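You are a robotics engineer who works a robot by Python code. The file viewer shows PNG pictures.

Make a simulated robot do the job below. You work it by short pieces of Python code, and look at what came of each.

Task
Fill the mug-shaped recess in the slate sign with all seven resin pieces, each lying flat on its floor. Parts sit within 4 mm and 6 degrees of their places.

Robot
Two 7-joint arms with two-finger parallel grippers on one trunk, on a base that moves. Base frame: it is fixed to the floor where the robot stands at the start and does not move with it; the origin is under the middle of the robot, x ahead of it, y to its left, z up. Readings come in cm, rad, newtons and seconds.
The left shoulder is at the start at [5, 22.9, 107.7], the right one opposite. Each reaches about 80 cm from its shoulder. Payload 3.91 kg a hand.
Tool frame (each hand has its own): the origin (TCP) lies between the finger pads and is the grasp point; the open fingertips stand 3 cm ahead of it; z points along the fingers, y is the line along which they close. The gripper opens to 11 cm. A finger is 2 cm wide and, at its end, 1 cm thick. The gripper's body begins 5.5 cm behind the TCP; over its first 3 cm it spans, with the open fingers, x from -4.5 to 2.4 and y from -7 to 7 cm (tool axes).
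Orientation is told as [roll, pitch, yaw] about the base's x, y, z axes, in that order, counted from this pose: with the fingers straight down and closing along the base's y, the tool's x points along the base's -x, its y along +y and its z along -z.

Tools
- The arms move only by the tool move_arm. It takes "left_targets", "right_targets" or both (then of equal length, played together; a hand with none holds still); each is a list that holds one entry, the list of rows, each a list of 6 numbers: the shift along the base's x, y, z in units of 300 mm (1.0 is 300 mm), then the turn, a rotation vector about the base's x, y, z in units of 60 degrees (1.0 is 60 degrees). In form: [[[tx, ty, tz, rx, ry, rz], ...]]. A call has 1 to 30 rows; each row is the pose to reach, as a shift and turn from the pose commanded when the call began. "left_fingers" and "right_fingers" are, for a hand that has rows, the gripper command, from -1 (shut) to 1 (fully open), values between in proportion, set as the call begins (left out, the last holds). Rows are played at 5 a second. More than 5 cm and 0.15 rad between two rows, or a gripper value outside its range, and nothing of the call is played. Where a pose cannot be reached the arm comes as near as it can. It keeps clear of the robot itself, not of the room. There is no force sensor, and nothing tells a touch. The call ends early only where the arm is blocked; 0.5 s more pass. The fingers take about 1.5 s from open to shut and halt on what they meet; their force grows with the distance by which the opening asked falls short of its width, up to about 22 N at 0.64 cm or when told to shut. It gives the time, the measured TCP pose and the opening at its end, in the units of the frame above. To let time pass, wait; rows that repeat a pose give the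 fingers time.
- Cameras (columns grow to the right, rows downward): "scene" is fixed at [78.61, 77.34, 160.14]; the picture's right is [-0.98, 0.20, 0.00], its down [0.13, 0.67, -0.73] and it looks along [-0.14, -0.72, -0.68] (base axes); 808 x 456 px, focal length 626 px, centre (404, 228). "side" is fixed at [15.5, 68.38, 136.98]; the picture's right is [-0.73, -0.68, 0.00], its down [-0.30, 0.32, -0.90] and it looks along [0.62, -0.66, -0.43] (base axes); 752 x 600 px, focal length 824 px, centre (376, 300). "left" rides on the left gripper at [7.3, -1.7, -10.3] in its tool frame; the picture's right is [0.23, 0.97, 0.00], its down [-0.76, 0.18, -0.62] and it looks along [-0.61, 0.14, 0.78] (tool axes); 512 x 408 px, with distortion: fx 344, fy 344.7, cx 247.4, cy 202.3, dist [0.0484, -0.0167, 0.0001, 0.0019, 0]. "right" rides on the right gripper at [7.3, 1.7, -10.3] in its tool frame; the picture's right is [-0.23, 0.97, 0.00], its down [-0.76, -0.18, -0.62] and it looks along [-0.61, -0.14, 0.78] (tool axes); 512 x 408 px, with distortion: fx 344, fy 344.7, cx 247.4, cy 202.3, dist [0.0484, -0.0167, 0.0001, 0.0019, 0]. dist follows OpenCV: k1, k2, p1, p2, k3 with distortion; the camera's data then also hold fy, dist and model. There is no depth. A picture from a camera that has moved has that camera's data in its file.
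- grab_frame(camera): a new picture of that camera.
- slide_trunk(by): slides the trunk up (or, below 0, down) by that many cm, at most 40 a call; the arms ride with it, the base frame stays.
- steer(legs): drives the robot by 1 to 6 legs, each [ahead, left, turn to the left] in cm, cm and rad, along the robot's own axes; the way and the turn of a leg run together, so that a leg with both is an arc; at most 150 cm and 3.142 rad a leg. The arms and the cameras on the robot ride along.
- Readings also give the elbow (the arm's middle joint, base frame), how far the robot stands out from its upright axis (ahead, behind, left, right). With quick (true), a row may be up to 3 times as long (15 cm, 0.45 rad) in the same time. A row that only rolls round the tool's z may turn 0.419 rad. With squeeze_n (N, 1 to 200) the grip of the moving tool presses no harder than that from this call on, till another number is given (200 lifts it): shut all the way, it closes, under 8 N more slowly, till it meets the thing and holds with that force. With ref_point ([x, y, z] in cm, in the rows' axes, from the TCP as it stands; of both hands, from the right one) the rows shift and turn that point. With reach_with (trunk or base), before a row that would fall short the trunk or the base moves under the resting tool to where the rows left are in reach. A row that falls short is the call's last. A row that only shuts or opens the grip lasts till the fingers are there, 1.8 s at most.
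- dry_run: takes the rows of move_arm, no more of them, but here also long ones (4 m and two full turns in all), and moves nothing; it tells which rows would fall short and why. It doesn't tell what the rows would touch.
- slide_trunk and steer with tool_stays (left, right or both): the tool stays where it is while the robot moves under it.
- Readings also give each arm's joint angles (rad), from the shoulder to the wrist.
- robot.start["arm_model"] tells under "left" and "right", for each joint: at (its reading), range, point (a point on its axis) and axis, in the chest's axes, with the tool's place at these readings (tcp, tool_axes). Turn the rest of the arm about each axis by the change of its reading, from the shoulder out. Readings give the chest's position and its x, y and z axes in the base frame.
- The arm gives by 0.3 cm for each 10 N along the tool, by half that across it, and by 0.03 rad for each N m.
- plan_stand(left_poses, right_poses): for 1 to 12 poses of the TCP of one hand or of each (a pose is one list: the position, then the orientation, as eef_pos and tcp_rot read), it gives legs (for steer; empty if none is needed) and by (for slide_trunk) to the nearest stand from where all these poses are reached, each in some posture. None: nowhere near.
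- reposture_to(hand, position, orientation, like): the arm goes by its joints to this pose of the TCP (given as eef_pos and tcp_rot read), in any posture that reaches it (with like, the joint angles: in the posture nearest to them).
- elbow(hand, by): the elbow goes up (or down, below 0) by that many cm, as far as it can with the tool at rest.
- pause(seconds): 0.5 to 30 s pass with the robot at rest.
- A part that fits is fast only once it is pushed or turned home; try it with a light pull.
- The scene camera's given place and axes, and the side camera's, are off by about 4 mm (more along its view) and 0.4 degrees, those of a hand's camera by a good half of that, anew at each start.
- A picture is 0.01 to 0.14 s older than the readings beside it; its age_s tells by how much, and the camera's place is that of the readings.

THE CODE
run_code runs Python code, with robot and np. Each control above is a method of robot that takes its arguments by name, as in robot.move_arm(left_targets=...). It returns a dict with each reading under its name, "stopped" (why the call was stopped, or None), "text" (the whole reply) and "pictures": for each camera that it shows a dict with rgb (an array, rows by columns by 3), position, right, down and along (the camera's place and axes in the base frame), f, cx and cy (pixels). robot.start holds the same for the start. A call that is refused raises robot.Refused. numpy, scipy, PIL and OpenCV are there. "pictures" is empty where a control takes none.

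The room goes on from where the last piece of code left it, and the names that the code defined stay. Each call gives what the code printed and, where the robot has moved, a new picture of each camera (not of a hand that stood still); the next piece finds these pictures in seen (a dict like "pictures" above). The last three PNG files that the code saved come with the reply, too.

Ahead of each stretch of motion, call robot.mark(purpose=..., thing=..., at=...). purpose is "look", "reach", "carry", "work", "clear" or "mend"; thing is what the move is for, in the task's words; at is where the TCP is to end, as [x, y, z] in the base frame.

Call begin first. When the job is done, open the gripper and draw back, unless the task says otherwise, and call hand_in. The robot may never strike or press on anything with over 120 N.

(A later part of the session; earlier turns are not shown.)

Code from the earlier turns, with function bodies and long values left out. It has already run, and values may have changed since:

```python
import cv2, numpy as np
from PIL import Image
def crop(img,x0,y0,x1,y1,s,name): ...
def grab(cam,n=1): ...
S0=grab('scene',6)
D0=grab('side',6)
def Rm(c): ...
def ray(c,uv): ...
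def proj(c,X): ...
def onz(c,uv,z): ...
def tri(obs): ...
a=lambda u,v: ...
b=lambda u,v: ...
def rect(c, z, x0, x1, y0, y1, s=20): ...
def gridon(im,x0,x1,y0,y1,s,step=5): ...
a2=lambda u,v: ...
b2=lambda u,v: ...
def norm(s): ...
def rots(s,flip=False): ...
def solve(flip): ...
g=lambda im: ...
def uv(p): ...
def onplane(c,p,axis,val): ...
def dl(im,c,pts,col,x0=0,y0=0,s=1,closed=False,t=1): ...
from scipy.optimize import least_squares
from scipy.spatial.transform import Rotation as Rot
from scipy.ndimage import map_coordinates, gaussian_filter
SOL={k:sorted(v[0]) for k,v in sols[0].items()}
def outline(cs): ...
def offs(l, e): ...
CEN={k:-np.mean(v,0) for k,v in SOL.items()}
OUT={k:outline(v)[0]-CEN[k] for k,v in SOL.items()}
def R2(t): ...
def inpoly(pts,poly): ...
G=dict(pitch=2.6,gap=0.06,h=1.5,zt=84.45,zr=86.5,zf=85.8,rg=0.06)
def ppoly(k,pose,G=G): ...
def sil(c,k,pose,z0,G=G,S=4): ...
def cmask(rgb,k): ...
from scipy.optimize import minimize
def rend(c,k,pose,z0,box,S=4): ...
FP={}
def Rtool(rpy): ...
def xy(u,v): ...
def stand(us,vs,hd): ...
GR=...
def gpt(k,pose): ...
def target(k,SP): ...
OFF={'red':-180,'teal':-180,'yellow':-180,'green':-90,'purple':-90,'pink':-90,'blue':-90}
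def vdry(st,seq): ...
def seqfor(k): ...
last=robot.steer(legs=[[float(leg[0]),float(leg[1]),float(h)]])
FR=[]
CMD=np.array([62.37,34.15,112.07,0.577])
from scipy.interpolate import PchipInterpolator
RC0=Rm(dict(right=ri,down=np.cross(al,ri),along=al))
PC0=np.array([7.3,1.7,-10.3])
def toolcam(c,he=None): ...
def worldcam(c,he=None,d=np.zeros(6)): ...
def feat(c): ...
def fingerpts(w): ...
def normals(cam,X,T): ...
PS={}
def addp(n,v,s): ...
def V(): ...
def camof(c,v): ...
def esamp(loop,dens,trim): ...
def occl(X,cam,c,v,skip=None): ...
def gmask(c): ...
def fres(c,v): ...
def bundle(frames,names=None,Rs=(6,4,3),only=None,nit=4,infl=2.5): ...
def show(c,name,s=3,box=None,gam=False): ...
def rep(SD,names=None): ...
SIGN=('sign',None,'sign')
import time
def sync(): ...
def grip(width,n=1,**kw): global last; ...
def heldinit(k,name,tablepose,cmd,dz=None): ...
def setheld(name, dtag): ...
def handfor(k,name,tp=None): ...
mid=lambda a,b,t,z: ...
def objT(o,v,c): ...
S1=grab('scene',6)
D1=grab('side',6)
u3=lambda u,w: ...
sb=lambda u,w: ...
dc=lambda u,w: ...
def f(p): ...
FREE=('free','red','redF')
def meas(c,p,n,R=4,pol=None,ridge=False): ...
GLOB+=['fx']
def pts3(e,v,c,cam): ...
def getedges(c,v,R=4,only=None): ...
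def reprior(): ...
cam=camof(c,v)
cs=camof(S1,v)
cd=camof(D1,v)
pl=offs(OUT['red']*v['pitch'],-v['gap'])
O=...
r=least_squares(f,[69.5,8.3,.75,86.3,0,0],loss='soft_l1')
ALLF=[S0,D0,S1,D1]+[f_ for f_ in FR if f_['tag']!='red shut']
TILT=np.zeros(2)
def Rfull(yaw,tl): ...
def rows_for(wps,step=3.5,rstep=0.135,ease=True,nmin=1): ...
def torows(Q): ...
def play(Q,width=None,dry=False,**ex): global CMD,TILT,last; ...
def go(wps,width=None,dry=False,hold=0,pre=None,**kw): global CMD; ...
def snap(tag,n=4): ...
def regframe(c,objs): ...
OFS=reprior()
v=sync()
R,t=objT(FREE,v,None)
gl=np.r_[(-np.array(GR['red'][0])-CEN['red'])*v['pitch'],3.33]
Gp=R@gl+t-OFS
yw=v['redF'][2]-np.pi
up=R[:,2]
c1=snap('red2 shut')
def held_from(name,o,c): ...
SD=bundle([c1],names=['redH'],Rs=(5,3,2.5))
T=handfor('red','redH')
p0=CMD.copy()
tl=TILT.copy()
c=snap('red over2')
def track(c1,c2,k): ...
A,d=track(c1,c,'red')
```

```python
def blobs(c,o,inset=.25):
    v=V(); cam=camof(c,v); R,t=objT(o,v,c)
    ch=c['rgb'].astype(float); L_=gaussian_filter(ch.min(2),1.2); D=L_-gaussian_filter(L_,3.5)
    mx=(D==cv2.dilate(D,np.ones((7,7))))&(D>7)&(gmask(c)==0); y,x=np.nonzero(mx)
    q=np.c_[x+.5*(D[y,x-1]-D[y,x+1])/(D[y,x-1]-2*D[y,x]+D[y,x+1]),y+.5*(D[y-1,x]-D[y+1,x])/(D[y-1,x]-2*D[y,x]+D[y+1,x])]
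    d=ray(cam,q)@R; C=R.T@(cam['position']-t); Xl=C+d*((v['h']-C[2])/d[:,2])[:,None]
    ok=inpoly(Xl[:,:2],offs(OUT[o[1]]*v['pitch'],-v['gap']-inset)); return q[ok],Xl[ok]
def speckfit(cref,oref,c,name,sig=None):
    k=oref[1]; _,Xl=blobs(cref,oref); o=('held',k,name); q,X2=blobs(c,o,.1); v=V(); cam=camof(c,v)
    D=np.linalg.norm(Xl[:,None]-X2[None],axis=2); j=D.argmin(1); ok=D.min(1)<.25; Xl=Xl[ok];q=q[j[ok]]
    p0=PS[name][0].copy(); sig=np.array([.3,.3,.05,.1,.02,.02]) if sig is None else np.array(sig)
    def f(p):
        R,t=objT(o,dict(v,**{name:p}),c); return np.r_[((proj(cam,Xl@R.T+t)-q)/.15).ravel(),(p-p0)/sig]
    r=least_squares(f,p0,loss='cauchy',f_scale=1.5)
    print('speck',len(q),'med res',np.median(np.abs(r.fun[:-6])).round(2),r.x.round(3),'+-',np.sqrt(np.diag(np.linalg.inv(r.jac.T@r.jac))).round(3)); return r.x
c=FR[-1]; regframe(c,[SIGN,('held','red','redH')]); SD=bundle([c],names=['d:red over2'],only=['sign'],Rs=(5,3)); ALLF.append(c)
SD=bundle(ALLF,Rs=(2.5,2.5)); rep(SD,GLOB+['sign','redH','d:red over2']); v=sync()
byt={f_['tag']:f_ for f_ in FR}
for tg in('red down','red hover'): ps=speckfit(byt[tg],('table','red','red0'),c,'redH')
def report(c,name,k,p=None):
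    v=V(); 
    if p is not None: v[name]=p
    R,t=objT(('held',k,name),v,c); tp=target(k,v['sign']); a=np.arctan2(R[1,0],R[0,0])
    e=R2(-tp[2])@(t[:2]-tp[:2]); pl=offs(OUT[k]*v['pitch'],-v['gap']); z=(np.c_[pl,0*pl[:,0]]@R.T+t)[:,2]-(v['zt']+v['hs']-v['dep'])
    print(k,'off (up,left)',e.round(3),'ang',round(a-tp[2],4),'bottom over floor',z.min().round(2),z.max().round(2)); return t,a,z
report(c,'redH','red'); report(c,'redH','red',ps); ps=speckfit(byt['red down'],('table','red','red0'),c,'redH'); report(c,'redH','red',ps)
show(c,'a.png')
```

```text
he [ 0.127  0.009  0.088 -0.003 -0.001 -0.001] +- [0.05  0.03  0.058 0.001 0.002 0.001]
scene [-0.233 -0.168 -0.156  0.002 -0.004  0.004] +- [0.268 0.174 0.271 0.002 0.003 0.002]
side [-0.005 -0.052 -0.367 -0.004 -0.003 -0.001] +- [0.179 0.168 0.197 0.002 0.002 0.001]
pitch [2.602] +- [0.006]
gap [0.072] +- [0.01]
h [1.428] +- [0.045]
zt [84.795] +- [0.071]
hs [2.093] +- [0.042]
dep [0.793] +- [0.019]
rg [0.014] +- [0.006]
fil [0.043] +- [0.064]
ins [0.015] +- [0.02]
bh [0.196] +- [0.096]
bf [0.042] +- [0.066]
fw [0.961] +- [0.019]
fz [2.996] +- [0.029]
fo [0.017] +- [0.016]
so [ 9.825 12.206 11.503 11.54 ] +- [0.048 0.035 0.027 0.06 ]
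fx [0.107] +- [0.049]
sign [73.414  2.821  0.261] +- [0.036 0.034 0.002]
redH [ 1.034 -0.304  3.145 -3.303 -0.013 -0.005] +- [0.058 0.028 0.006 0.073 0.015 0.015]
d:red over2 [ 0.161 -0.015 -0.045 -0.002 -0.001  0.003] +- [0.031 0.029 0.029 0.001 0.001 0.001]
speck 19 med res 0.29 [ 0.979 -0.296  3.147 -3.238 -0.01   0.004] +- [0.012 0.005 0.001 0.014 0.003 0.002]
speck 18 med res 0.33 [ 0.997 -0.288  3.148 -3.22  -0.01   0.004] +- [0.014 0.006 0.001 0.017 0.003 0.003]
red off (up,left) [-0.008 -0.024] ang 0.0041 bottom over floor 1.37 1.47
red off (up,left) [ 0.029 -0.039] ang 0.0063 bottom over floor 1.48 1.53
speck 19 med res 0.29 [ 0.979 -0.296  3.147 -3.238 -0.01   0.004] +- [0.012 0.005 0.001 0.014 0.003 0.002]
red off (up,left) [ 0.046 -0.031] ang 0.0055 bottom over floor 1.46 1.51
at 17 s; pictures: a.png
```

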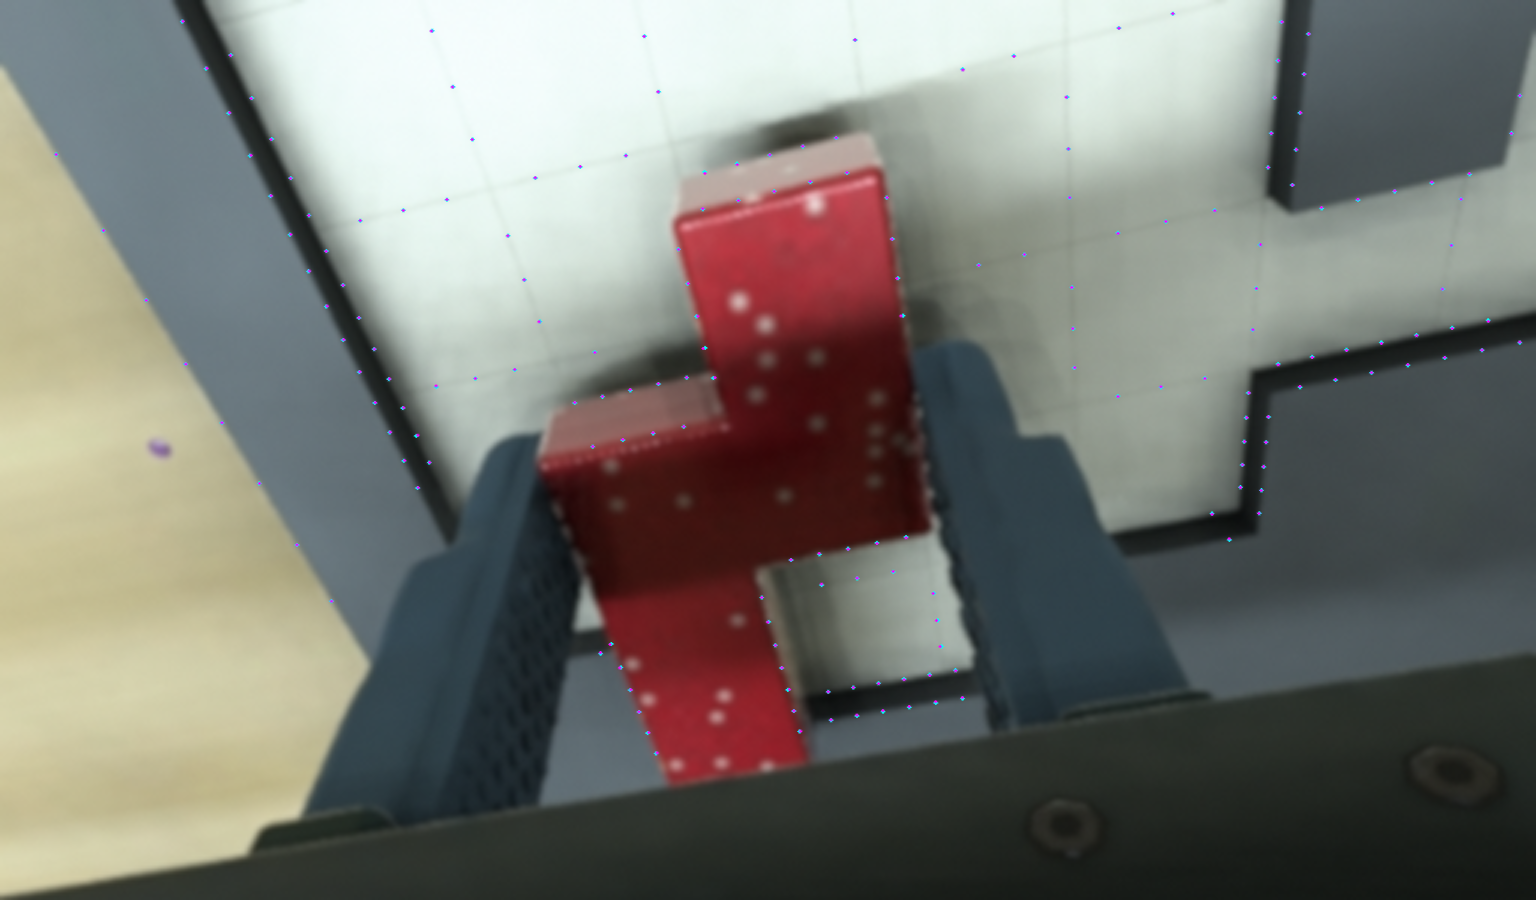

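```python
PS['redH'][0][:]=ps; PS['redH'][1][:]=ps; PS['redH'][2][:]=[.015,.01,.002,.015,.003,.003]
def correction(c,name,k,bias=(0,0),clear=.04,gain=1.):
    t,a,z=report(c,name,k); v=V(); tp=target(k,v['sign']); tp[:2]+=R2(tp[2])@np.array(bias)
    da=(tp[2]-a)*gain; tcp=c['cmd'][:2]+v['d:'+c['tag']][:2]
    tn=tcp+R2(da)@(t[:2]-tcp)
    return np.r_[c['cmd'][:2]+(tp[:2]-tn)*gain,c['cmd'][2]-z.min()+clear,c['cmd'][3]+da]
T=correction(c,'redH','red',bias=(.01,0)); print(T-CMD)
go([[*T[:2],CMD[2]-.45,T[3]],T],step=.55,ease=False)
c=snap('red in'); regframe(c,[SIGN,('held','red','redH')]); SD=bundle([c],names=['d:red in'],only=['sign'],Rs=(5,3,2.5)); rep(SD)
ps=speckfit(byt['red down'],('table','red','red0'),c,'redH'); report(c,'redH','red',ps); c['E']=getedges(c,V(),2.5); show(c,'a.png')
```

```text
red off (up,left) [ 0.046 -0.031] ang 0.0055 bottom over floor 1.46 1.51
[-0.0431943   0.01522472 -1.41977829 -0.0054732 ]
rows 3 t 18.4 stopped None cmd [70.947  6.224 89.444 -2.889] err [ 0.08 -0.11  0.16] [-0.002 -0.001  0.002] w 5.04 elbow uv [ 50.5 -34.9] 107.82 q [1.887, 1.59, -1.861, 2.194, -1.562, 1.597, 0.93]
d:red in [ 0.146 -0.051  0.027 -0.002 -0.    -0.   ] +- [0.009 0.009 0.012 0.001 0.001 0.001]
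speck 18 med res 0.35 [ 9.760e-01 -2.940e-01  3.147e+00 -3.230e+00 -9.000e-03  3.000e-03] +- [0.012 0.006 0.001 0.015 0.003 0.002]
red off (up,left) [-0.012 -0.029] ang -0.0028 bottom over floor 0.13 0.17
at 18 s; pictures: scene, right, side, a.png
```

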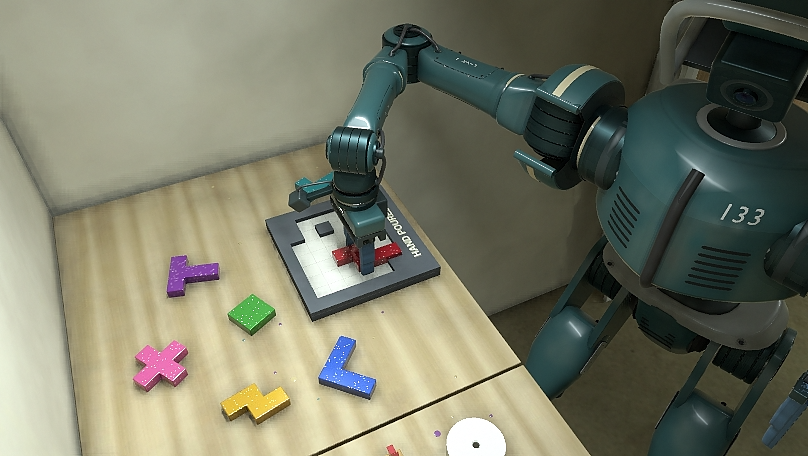

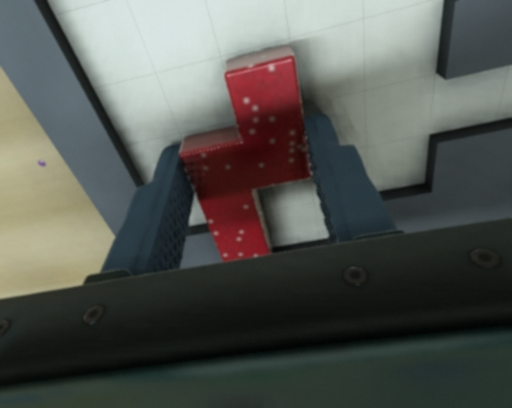

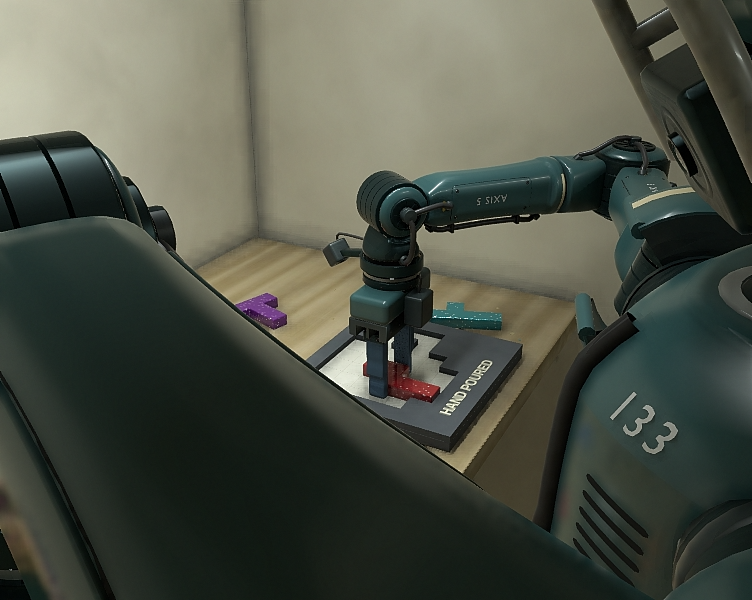

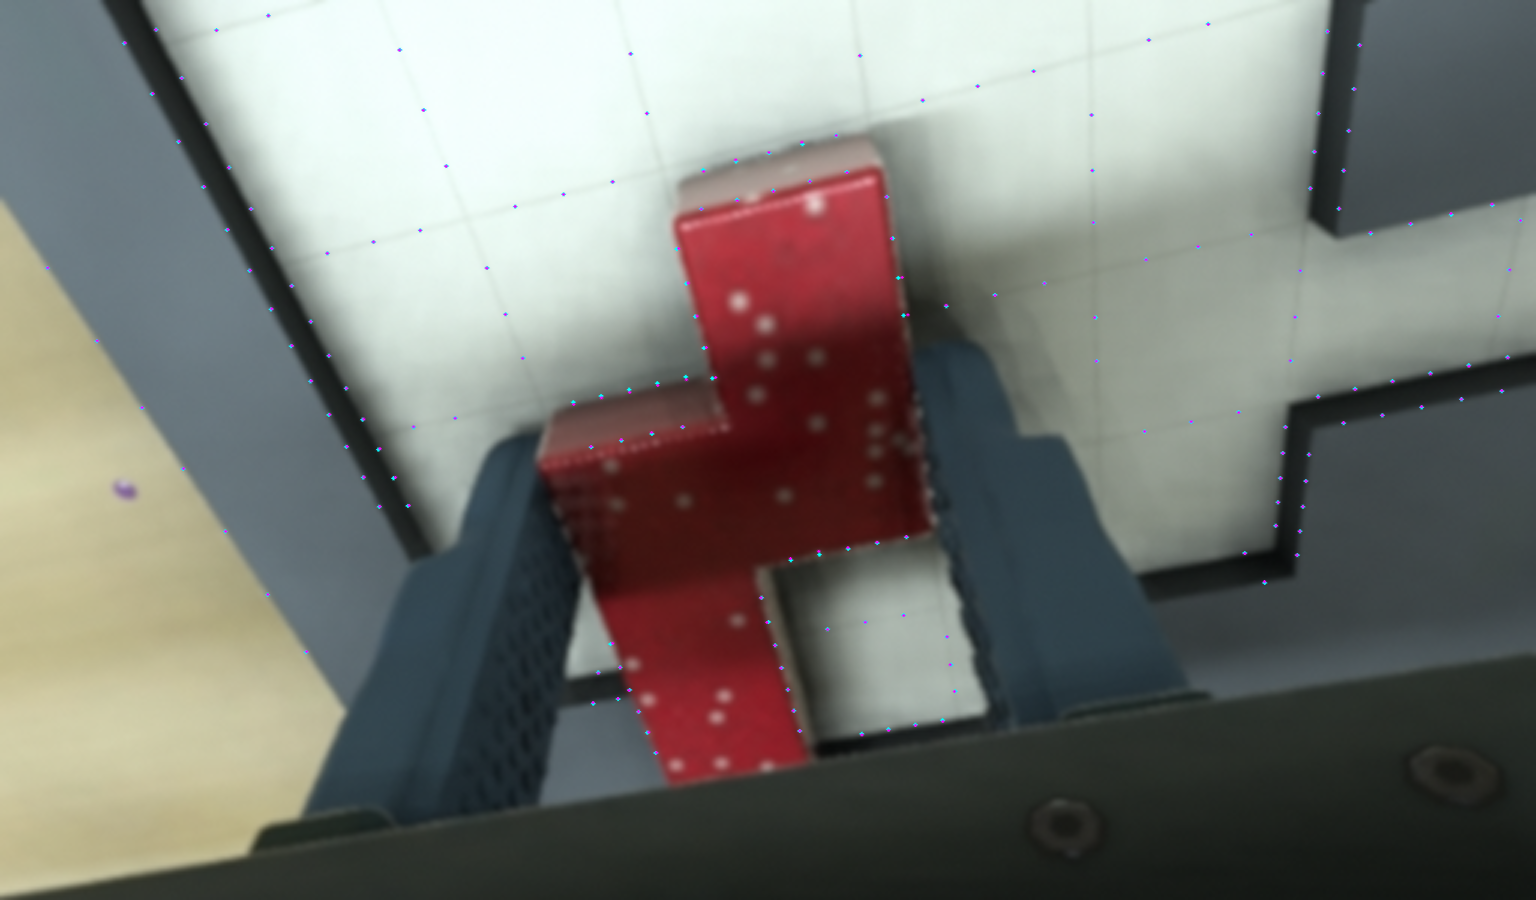

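```python
ALLF.append(c)
robot.mark(purpose='clear',thing='red resin piece',at=[*CMD[:2].round(1),93.0])
grip(6.2)
def placed(k,c,hname):
    v=V(); R,t=objT(('held',k,hname),v,c); addp(k+'1',[t[0],t[1],np.arctan2(R[1,0],R[0,0])],[.2,.2,.03]); return ('floor',k,k+'1')
def offrep(k):
    v=V(); tp=target(k,v['sign']); p=v[k+'1']; print(k,'lies off (up,left)',(R2(-tp[2])@(p[:2]-tp[:2])).round(3),'ang',round(p[2]-tp[2],4))
o=placed('red',c,'redH'); STATE={k:('table',k,k+'0') for k in FP}; STATE['red']=o
cur=lambda:[SIGN]+list(STATE.values())
c2=snap('red rel'); regframe(c2,cur()); c2['nof']=True; SD=bundle([c2],names=['d:red rel','red1'],Rs=(4,2.5)); offrep('red'); ALLF.append(c2)
A,d=track(c,c2,'red'); print(np.median(d,0).round(2))
k='teal'; v=sync(); OFS=reprior(); a_=gpt(k,v[k+'0'])-OFS[:2]; y1=v[k+'0'][2]+np.radians(OFF[k]); p0=CMD.copy(); H=np.r_[a_,92.6,y1]
robot.mark(purpose='reach',thing='teal resin piece',at=[*a_.round(1),88.6])
go([[*p0[:2],p0[2]+2.2,p0[3]],mid(p0,H,.2,94),mid(p0,H,.8,94),H])
c=snap('teal hover'); regframe(c,cur()); ALLF.append(c); SD=bundle([c],names=['teal0','d:teal hover'],Rs=(6,4))
SD=bundle(ALLF,Rs=(2.5,2.5)); rep(SD,GLOB+['sign','teal0','d:teal hover']); offrep('red'); show(c,'a.png')
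```

```text
grip t 19.0 None w 6.26 err [ 0.08 -0.11  0.16]
red lies off (up,left) [-0.065 -0.025] ang -0.0082
[ 0.03 -0.28]
rows 8 t 21.1 stopped None cmd [ 78.933 -11.783  92.6    -2.52 ] err [0.05 0.   0.  ] [-0.001  0.     0.002] w 6.26 elbow uv [ 44.5 -36.7] 104.8 q [1.983, 1.812, -1.756, 1.726, -1.635, 1.799, -0.129]
he [ 0.124  0.016  0.081 -0.003 -0.001 -0.   ] +- [0.032 0.022 0.043 0.001 0.001 0.001]
scene [-0.25  -0.234 -0.171  0.003 -0.004  0.005] +- [0.26  0.143 0.262 0.002 0.003 0.002]
side [ 0.028 -0.119 -0.39  -0.004 -0.003 -0.   ] +- [0.158 0.143 0.19  0.001 0.002 0.001]
pitch [2.598] +- [0.005]
gap [0.073] +- [0.008]
h [1.431] +- [0.04]
zt [84.812] +- [0.047]
hs [2.102] +- [0.034]
dep [0.792] +- [0.014]
rg [0.015] +- [0.004]
fil [0.035] +- [0.058]
ins [0.011] +- [0.016]
bh [0.207] +- [0.081]
bf [0.047] +- [0.063]
fw [0.96] +- [0.017]
fz [2.992] +- [0.028]
fo [0.016] +- [0.014]
so [ 9.814 12.195 11.49  11.492] +- [0.047 0.033 0.02  0.029]
fx [0.104] +- [0.031]
sign [73.412  2.833  0.261] +- [0.026 0.022 0.001]
teal0 [ 76.425 -14.328   0.632] +- [0.046 0.045 0.006]
d:teal hover [ 0.085  0.01   0.025 -0.     0.001  0.   ] +- [0.035 0.036 0.035 0.001 0.001 0.001]
red lies off (up,left) [-0.061 -0.033] ang -0.0083
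at 21 s; pictures: scene, right, side, a.png
```

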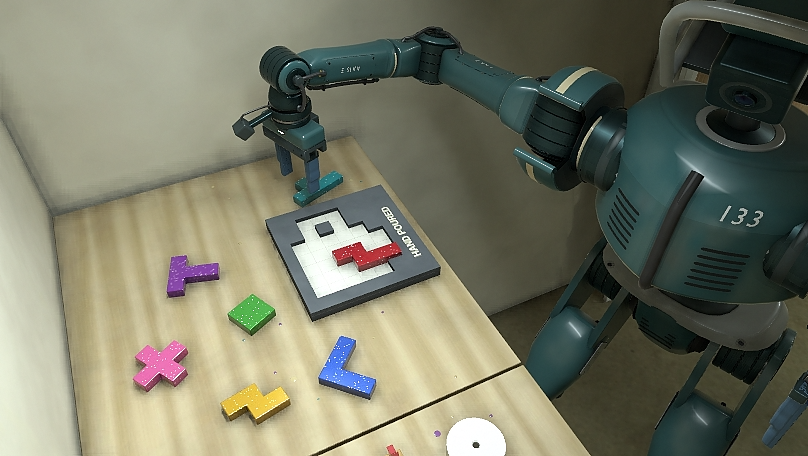

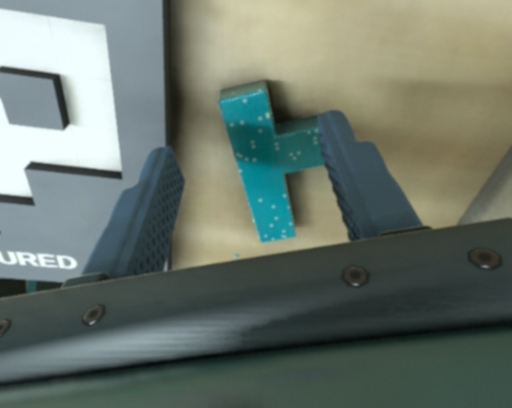

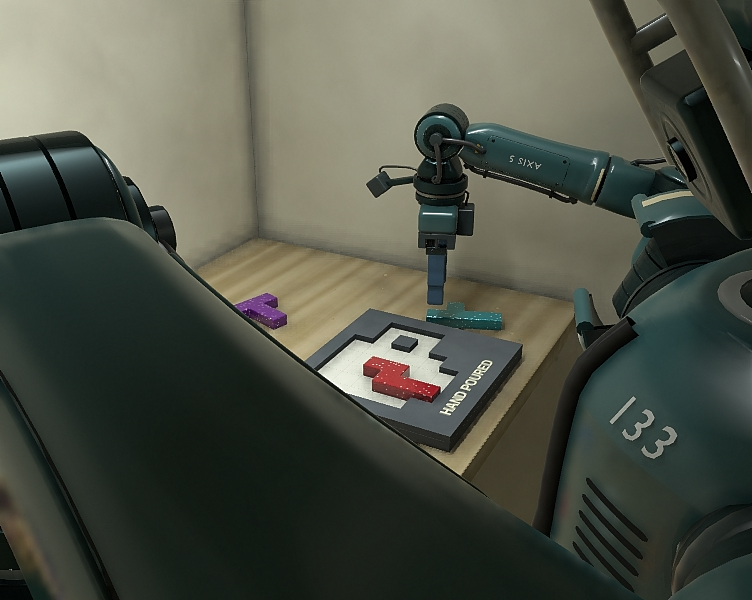

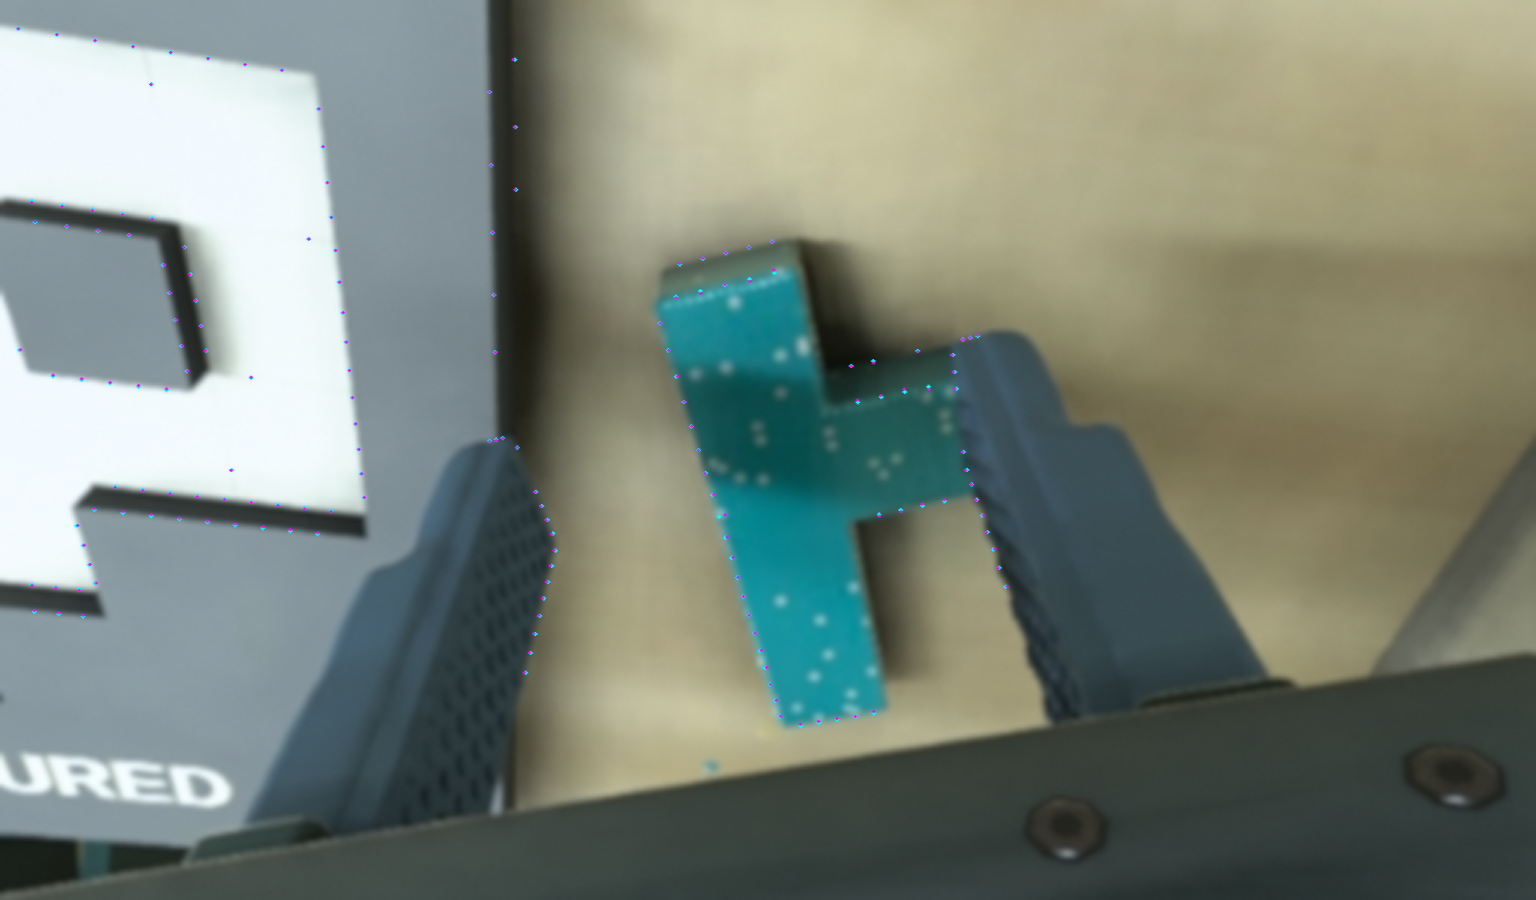

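```python
LINKS=[]
def objof(c,k): return [o for o in c['objs'] if o[1]==k][0]
def link(cr,c,k,tol=.25):
    orf,o=objof(cr,k),objof(c,k); q1,X1=blobs(cr,orf); q2,X2=blobs(c,o,.1)
    if len(q1)==0 or len(q2)==0: print('no speckles'); return
    D=np.linalg.norm(X1[:,None]-X2[None],axis=2); j=D.argmin(1); ok=(D.min(1)<tol)&(D.argmin(0)[j]==np.arange(len(j)))
    LINKS[:]=[l for l in LINKS if not(l['cr'] is cr and l['c'] is c and l['k']==k)]
    if ok.sum()>=3: LINKS.append(dict(cr=cr,c=c,k=k,orf=orf,o=o,q1=q1[ok],q2=q2[j[ok]]))
def lres(l,v):
    cam=camof(l['cr'],v); R,t=objT(l['orf'],v,l['cr']); d=ray(cam,l['q1'])@R; C=R.T@(cam['position']-t); Xl=C+d*((v['h']-C[2])/d[:,2])[:,None]
    R,t=objT(l['o'],v,l['c']); return ((proj(camof(l['c'],v),Xl@R.T+t)-l['q2'])/.13).ravel()
def bundle(frames,names=None,Rs=(2.5,2.5),only=None,nit=3,infl=2.5):
    links=[l for l in LINKS if any(l['c'] is f_ for f_ in frames) and not only]
    for R in Rs:
        v=V()
        for c in frames: c['E']=getedges(c,v,R,only)
        if names is None:
            nm=[n for n in PS if not n.startswith('d:') and (n in GLOB or any(n==o[2] for c in frames for o in c['objs']))]+['d:'+c['tag'] for c in frames if 'dist' in c]
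        else: nm=names
        idx=[(n,i) for n in nm for i in range(len(PS[n][0]))]
        blocks=[]
        for c in frames:
            us={'d:'+c['tag']}|{e['o'][2] for e in c['E']}|{n for n in GLOB if not (n in('scene','side') and not c['tag'].startswith(n))}
            blocks.append((c,lambda v,c=c:fres(c,v),us,R*.6,infl))
        for l in links: blocks.append((l,lambda v,l=l:lres(l,v),{'he','h','zt','hs','dep','d:'+l['c']['tag'],'d:'+l['cr']['tag'],l['o'][2],l['orf'][2]},max(1.2,R*.5),1.5))
        for it in range(nit):
            v=V(); Hs=np.diag([1/PS[n][2][i]**2 for n,i in idx]); gs=np.array([(PS[n][0][i]-PS[n][1][i])/PS[n][2][i]**2 for n,i in idx])
            for c,fn,us,sc,inf in blocks:
                r0=fn(v); c['res']=r0
                if not len(r0): continue
                use=[j for j,(n,i) in enumerate(idx) if n in us]; J=np.zeros((len(r0),len(use)))
                for a_,j in enumerate(use):
                    n,i=idx[j]; v2=dict(v); x=PS[n][0].copy(); x[i]+=1e-5; v2[n]=x if len(x)>1 else x[0]; J[:,a_]=(fn(v2)-r0)/1e-5
                w=1/(1+(r0/sc)**2)/inf**2
                Hs[np.ix_(use,use)]+=J.T@(J*w[:,None]); gs[use]+=J.T@(w*r0)
            dx=-np.linalg.solve(Hs,gs)
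            for (n,i),d in zip(idx,dx): PS[n][0][i]+=d
    sd=np.sqrt(np.diag(np.linalg.inv(Hs))); SD={}
    for (n,i),s_ in zip(idx,sd): SD.setdefault(n,[]).append(s_)
    return SD
byt={f_['tag']:f_ for f_ in FR}
PS['redH'][2][:]=[.3,.3,.05,.2,.03,.03]
for tg in('red hover','red down2','red over2','red in','red rel'): link(byt['red down'],byt[tg],'red')
link(byt['red in'],byt['red rel'],'red',.15)
S2=grab('scene',6);S2['tag']='scene2';S2['block']=[[(225,0),(808,0),(808,456),(500,456),(420,150),(345,165),(325,200),(300,200),(270,185),(225,140)]];regframe(S2,[o for o in cur() if o[1]in(None,'red')]);ALLF.append(S2)
D2=grab('side',6);D2['tag']='side2';D2['block']=[D1['block'][0],D1['block'][2],[(360,0),(752,0),(752,250),(470,250),(450,310),(420,310)]];regframe(D2,[o for o in cur() if o[1]in(None,'red')]);ALLF.append(D2)
t0=time.time();SD=bundle(ALLF,Rs=(4,2.5,2.5)); rep(SD,GLOB+['sign','teal0','redH','red1']); offrep('red'); report(byt['red in'],'redH','red'); print(time.time()-t0,[(l['c']['tag'],len(l['q1']),np.median(np.abs(l['res'])).round(2)) for l in LINKS])
```

```text
he [ 0.106  0.028  0.067 -0.003 -0.    -0.001] +- [0.042 0.025 0.06  0.001 0.001 0.001]
scene [-0.278 -0.28  -0.166  0.003 -0.004  0.004] +- [0.246 0.138 0.252 0.002 0.002 0.002]
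side [ 0.069 -0.098 -0.414 -0.004 -0.003 -0.001] +- [0.16  0.141 0.182 0.001 0.002 0.001]
pitch [2.596] +- [0.004]
gap [0.079] +- [0.008]
h [1.511] +- [0.032]
zt [84.763] +- [0.068]
hs [2.166] +- [0.027]
dep [0.787] +- [0.013]
rg [0.015] +- [0.004]
fil [0.04] +- [0.055]
ins [-0.004] +- [0.015]
bh [0.209] +- [0.078]
bf [0.092] +- [0.056]
fw [0.96] +- [0.017]
fz [2.992] +- [0.029]
fo [0.02] +- [0.016]
so [ 9.81  12.19  11.481 11.487] +- [0.042 0.03  0.02  0.028]
fx [0.085] +- [0.045]
sign [73.409  2.827  0.26 ] +- [0.03  0.024 0.002]
teal0 [ 76.406 -14.324   0.632] +- [0.051 0.045 0.006]
redH [ 9.930e-01 -2.860e-01  3.145e+00 -3.283e+00 -9.000e-03  3.000e-03] +- [0.032 0.013 0.002 0.062 0.002 0.002]
red1 [70.046  6.186  0.255] +- [0.03  0.024 0.003]
red lies off (up,left) [-0.043 -0.052] ang -0.0057
red off (up,left) [-0.029 -0.041] ang -0.0044 bottom over floor 0.02 0.06
6.590015172958374 [('red hover', 19, np.float64(0.25)), ('red down2', 18, np.float64(0.13)), ('red over2', 18, np.float64(0.32)), ('red in', 17, np.float64(0.33)), ('red rel', 18, np.float64(0.33)), ('red rel', 18, np.float64(0.16))]
at 21 s; pictures: none, as the robot has not moved
```

```python
for n,m,s_ in(('pitch',2.6,.003),('h',1.5,.02),('hs',2.2,.02),('dep',.8,.01)): PS[n][1][:]=m;PS[n][2][:]=s_
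SD=bundle(ALLF,Rs=(2.5,)); rep(SD,['he','zt','gap','sign','teal0']); offrep('red'); v=sync()
OWN={rc:k for k,l in SOL.items() for rc in l}; ADJ=[]
for (r_,c_),k in OWN.items():
    for dr,dc_ in((1,0),(-1,0),(0,1),(0,-1)):
        k2=OWN.get((r_+dr,c_+dc_))
        if k2==k or (k2 is not None and k2<k): continue
        n=-np.array([dr,dc_],float); m=-np.array([r_+dr/2,c_+dc_/2])
        for e in(-.47,.47): ADJ.append((k,k2,m+e*np.array([-n[1],n[0]]),n))
def devof(k,p,v): tp=target(k,v['sign']); return np.r_[R2(-tp[2])@(p[:2]-tp[:2]),(p[2]-tp[2]+np.pi)%(2*np.pi)-np.pi]
def gaps(D,v):
    ds=lambda k,p:np.zeros(2) if k is None else D[k][:2]+D[k][2]*v['pitch']*np.array([-(p-CEN[k])[1],(p-CEN[k])[0]])
    return np.array([(v['gap']+(v['gap'] if k2 else .005))+(ds(k2,p)-ds(k,p))@n for k,k2,p,n in ADJ])
def best(knext):
    v=V(); fixed={k:devof(k,v[o[2]],v) for k,o in STATE.items() if o[0]=='floor'}; fr=[k for k in SOL if k not in fixed]
    mk=lambda x:{**fixed,**{k:x[3*i:3*i+3]*[.1,.1,.02] for i,k in enumerate(fr)}}
    r=minimize(lambda x:np.log(np.exp(-gaps(mk(x),v)/.04).sum()),np.zeros(3*len(fr)),method='BFGS'); D=mk(r.x)
    return D[knext],D
def gaprep(k,D):
    gp=gaps(D,V()); out={}
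    for (a1,a2,p,n),x in zip(ADJ,gp):
        if k in(a1,a2):
            o=a2 if a1==k else a1; n_=n if a1==k else -n
            if o is None or STATE[o][0]=='floor':
                key=(o or 'wall')+':'+{(1,0):'up',(-1,0):'down',(0,1):'left',(0,-1):'right'}[tuple(int(z) for z in n_)]; out[key]=min(out.get(key,9),round(float(x),3))
    print('  gaps',out)
def tgt(k):
    v=V(); d,D=best(k); tp=target(k,v['sign']); return np.r_[tp[:2]+R2(tp[2])@d[:2],tp[2]+d[2]]
d,D=best('teal'); print({k:x.round(3) for k,x in D.items()}); gaprep('teal',D)
def descend(k,tipz,width,shift=0.):
    v=sync(); dd=v['d:'+k+' hover'][:3]; y1=v[k+'0'][2]+np.radians(OFF[k]); tx=-np.array([np.cos(y1),np.sin(y1)])
    a_=gpt(k,v[k+'0'])-dd[:2]+(shift-v['fx'])*tx; z=v['zt']+tipz+3-.03
    robot.mark(purpose='reach',thing=k+' resin piece',at=[*a_.round(1),round(z,1)])
    go([[*a_,z+2.2,y1],[*a_,z,y1]],step=1.6,width=width)
    c=snap(k+' down'); regframe(c,cur()); ALLF.append(c); bundle([c],names=['d:'+c['tag']],Rs=(5,3))
    byt[c['tag']]=c; hv=[f_ for f_ in FR if f_['tag']==k+' hover'][0]; link(c,hv,k)
    SD=bundle(ALLF,Rs=(2.5,)); v=sync(); rep(SD,['zt',k+'0','d:'+c['tag']]); dd=v['d:'+c['tag']]
    e=R2(-y1)@(gpt(k,v[k+'0'])-CMD[:2]-dd[:2]); print('grasp point in hand',e.round(2),'tips over table',round(CMD[2]+dd[2]-3-v['zt'],3),'ang',round(v[k+'0'][2]+np.radians(OFF[k])-CMD[3]-dd[5],4)); return c
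c=descend('teal',.82,4.2,shift=.08); show(c,'a.png')
```

```text
he [ 0.113  0.027  0.061 -0.003 -0.001 -0.001] +- [0.04  0.025 0.06  0.001 0.001 0.001]
zt [84.736] +- [0.064]
gap [0.079] +- [0.008]
sign [73.409  2.824  0.26 ] +- [0.029 0.023 0.002]
teal0 [ 76.407 -14.346   0.632] +- [0.05  0.04  0.006]
red lies off (up,left) [-0.044 -0.048] ang -0.0054
{'red': array([-0.047, -0.043, -0.005]), 'yellow': array([-0.039, -0.032, -0.001]), 'purple': array([-0.042,  0.004,  0.005]), 'teal': array([ 0.006, -0.059, -0.002]), 'blue': array([-0.001,  0.018,  0.   ]), 'pink': array([ 0.007,  0.019, -0.001]), 'green': array([ 0.019,  0.013, -0.001])}
  gaps {'wall:left': 0.133, 'wall:down': 0.089, 'red:right': 0.139, 'red:down': 0.198}
rows 4 t 22.3 stopped None cmd [ 78.946 -11.783  88.526  -2.51 ] err [0.18 0.02 0.05] [-0.002  0.003 -0.002] w 4.26 elbow uv [ 43.8 -36.3] 104.58 q [2.014, 1.834, -1.915, 1.731, -1.669, 1.676, -0.143]
zt [84.743] +- [0.062]
teal0 [ 76.4   -14.356   0.634] +- [0.045 0.035 0.005]
d:teal down [ 0.156  0.026 -0.049 -0.001  0.002 -0.002] +- [0.029 0.025 0.026 0.001 0.001 0.001]
grasp point in hand [ 0.08 -0.02] tips over table 0.734 ang 0.0037
at 22 s; pictures: scene, right, side, a.png
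```

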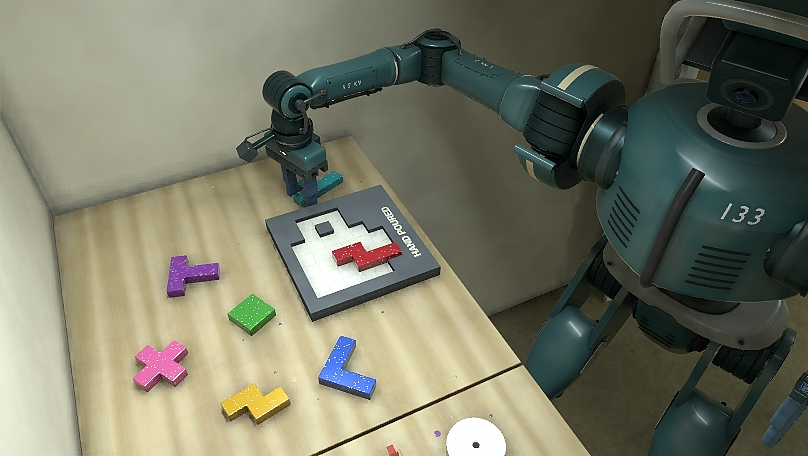

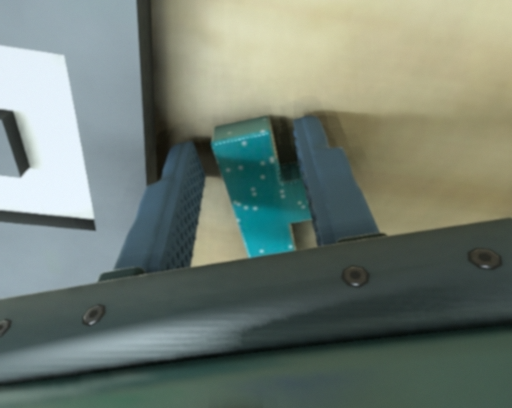

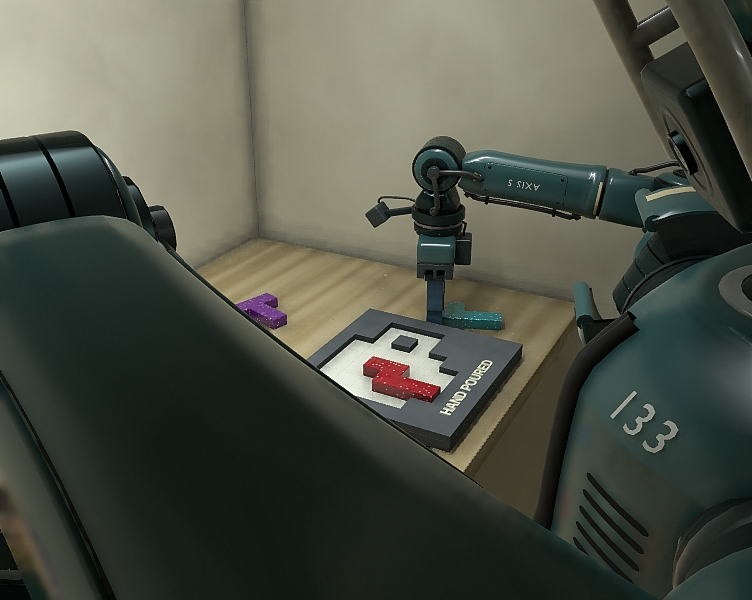

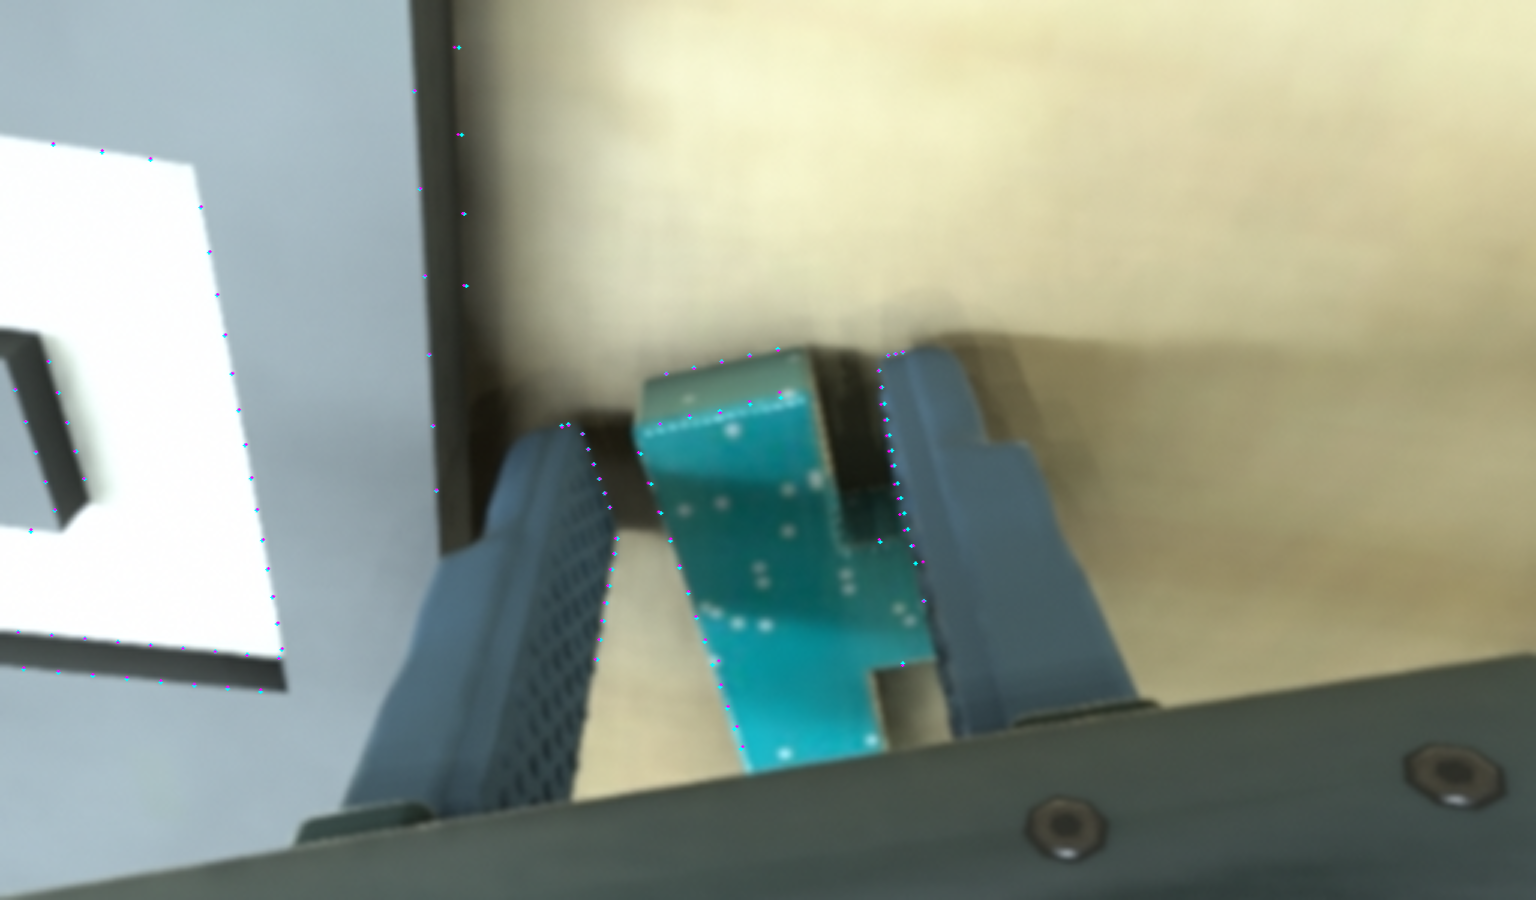

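```python
def take(k):
    grip(0); c1=snap(k+' shut'); cd_=byt[k+' down']; held_from(k+'H',STATE[k],cd_)
    PS[k+'H'][2][:]=[.3,.3,.05,.03,.004,.004]
    STATE[k]=('held',k,k+'H'); regframe(c1,cur()); PS['d:'+c1['tag']]=PS['d:'+cd_['tag']]; byt[c1['tag']]=c1
    p0=PS[k+'H'][0].copy(); link(cd_,c1,k,.3); SD=bundle([c1],names=[k+'H'],Rs=(8,4,2.5)); print('held',PS[k+'H'][0].round(3),'change on closing',(PS[k+'H'][0]-p0).round(3)); return c1
def carry(k,ztr=93.0,hov=1.95,dry=False):
    T=handfor(k,k+'H',tgt(k)); T[:3]-=reprior(); p0=CMD.copy()
    robot.mark(purpose='carry',thing=k+' resin piece',at=T[:3].round(1).tolist())
    ok=go([[*p0[:2],p0[2]+2.4,p0[3]],mid(p0,T,.12,ztr),mid(p0,T,.88,ztr),[*T[:2],T[2]+hov,T[3]]],dry=dry)
    return ok
def look(k,tag):
    c=snap(k+' '+tag); byt[c['tag']]=c; regframe(c,cur())
    if c['rd']['right_grip_width']<1: print('LOST'); return c
    SD=bundle([c],names=['d:'+c['tag']],only=['sign'],Rs=(6,4,2.5)); ALLF.append(c)
    link(byt[k+' down'],c,k); link([f_ for f_ in FR if f_['tag']==k+' hover'][0],c,k)
    A,d=track(byt[k+' shut'],c,k); print('shift in hand px',np.median(d,0).round(2),len(d))
    SD=bundle(ALLF,Rs=(3,2.5)); v=sync(); rep(SD,['zt',k+'H','d:'+c['tag']]); t,a,z=report(c,k+'H',k)
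    d,D=best(k); print('aim',d.round(3)); D[k]=devof(k,np.r_[t[:2],a],v); gaprep(k,D)
    for k2,o in STATE.items():
        if o[0]=='floor': offrep(k2)
    return c
c1=take('teal'); carry('teal'); c=look('teal','over'); show(c,'a.png')
```

```text
grip t 23.1 None w 2.41 err [0.18 0.02 0.05]
held [ 3.702e+00  5.210e-01 -3.136e+00 -3.745e+00  1.000e-03  3.000e-03] change on closing [-0.002  0.011  0.001 -0.     0.001  0.   ]
rows 9 t 25.3 stopped None cmd [75.14  11.302 91.834 -2.888] err [ 0.1   0.06 -0.07] [-0.003 -0.001  0.   ] w 2.4 elbow uv [ 56.7 -32. ] 110.83 q [1.925, 1.351, -1.88, 2.004, -1.489, 1.576, 0.965]
shift in hand px [-0.01 -0.06] 12
zt [84.736] +- [0.04]
tealH [ 3.699e+00  5.150e-01 -3.138e+00 -3.743e+00  1.000e-03  4.000e-03] +- [0.043 0.018 0.005 0.028 0.004 0.004]
d:teal over [ 0.092  0.056 -0.089 -0.001 -0.001 -0.001] +- [0.024 0.021 0.025 0.001 0.001 0.001]
teal off (up,left) [-0.013  0.018] ang -0.0041 bottom over floor 1.85 1.9
aim [ 0.006 -0.059 -0.002]
  gaps {'wall:left': 0.045, 'wall:down': 0.069, 'red:right': 0.227, 'red:down': 0.18}
red lies off (up,left) [-0.05  -0.044] ang -0.0057
at 25 s; pictures: scene, right, side, a.png
```

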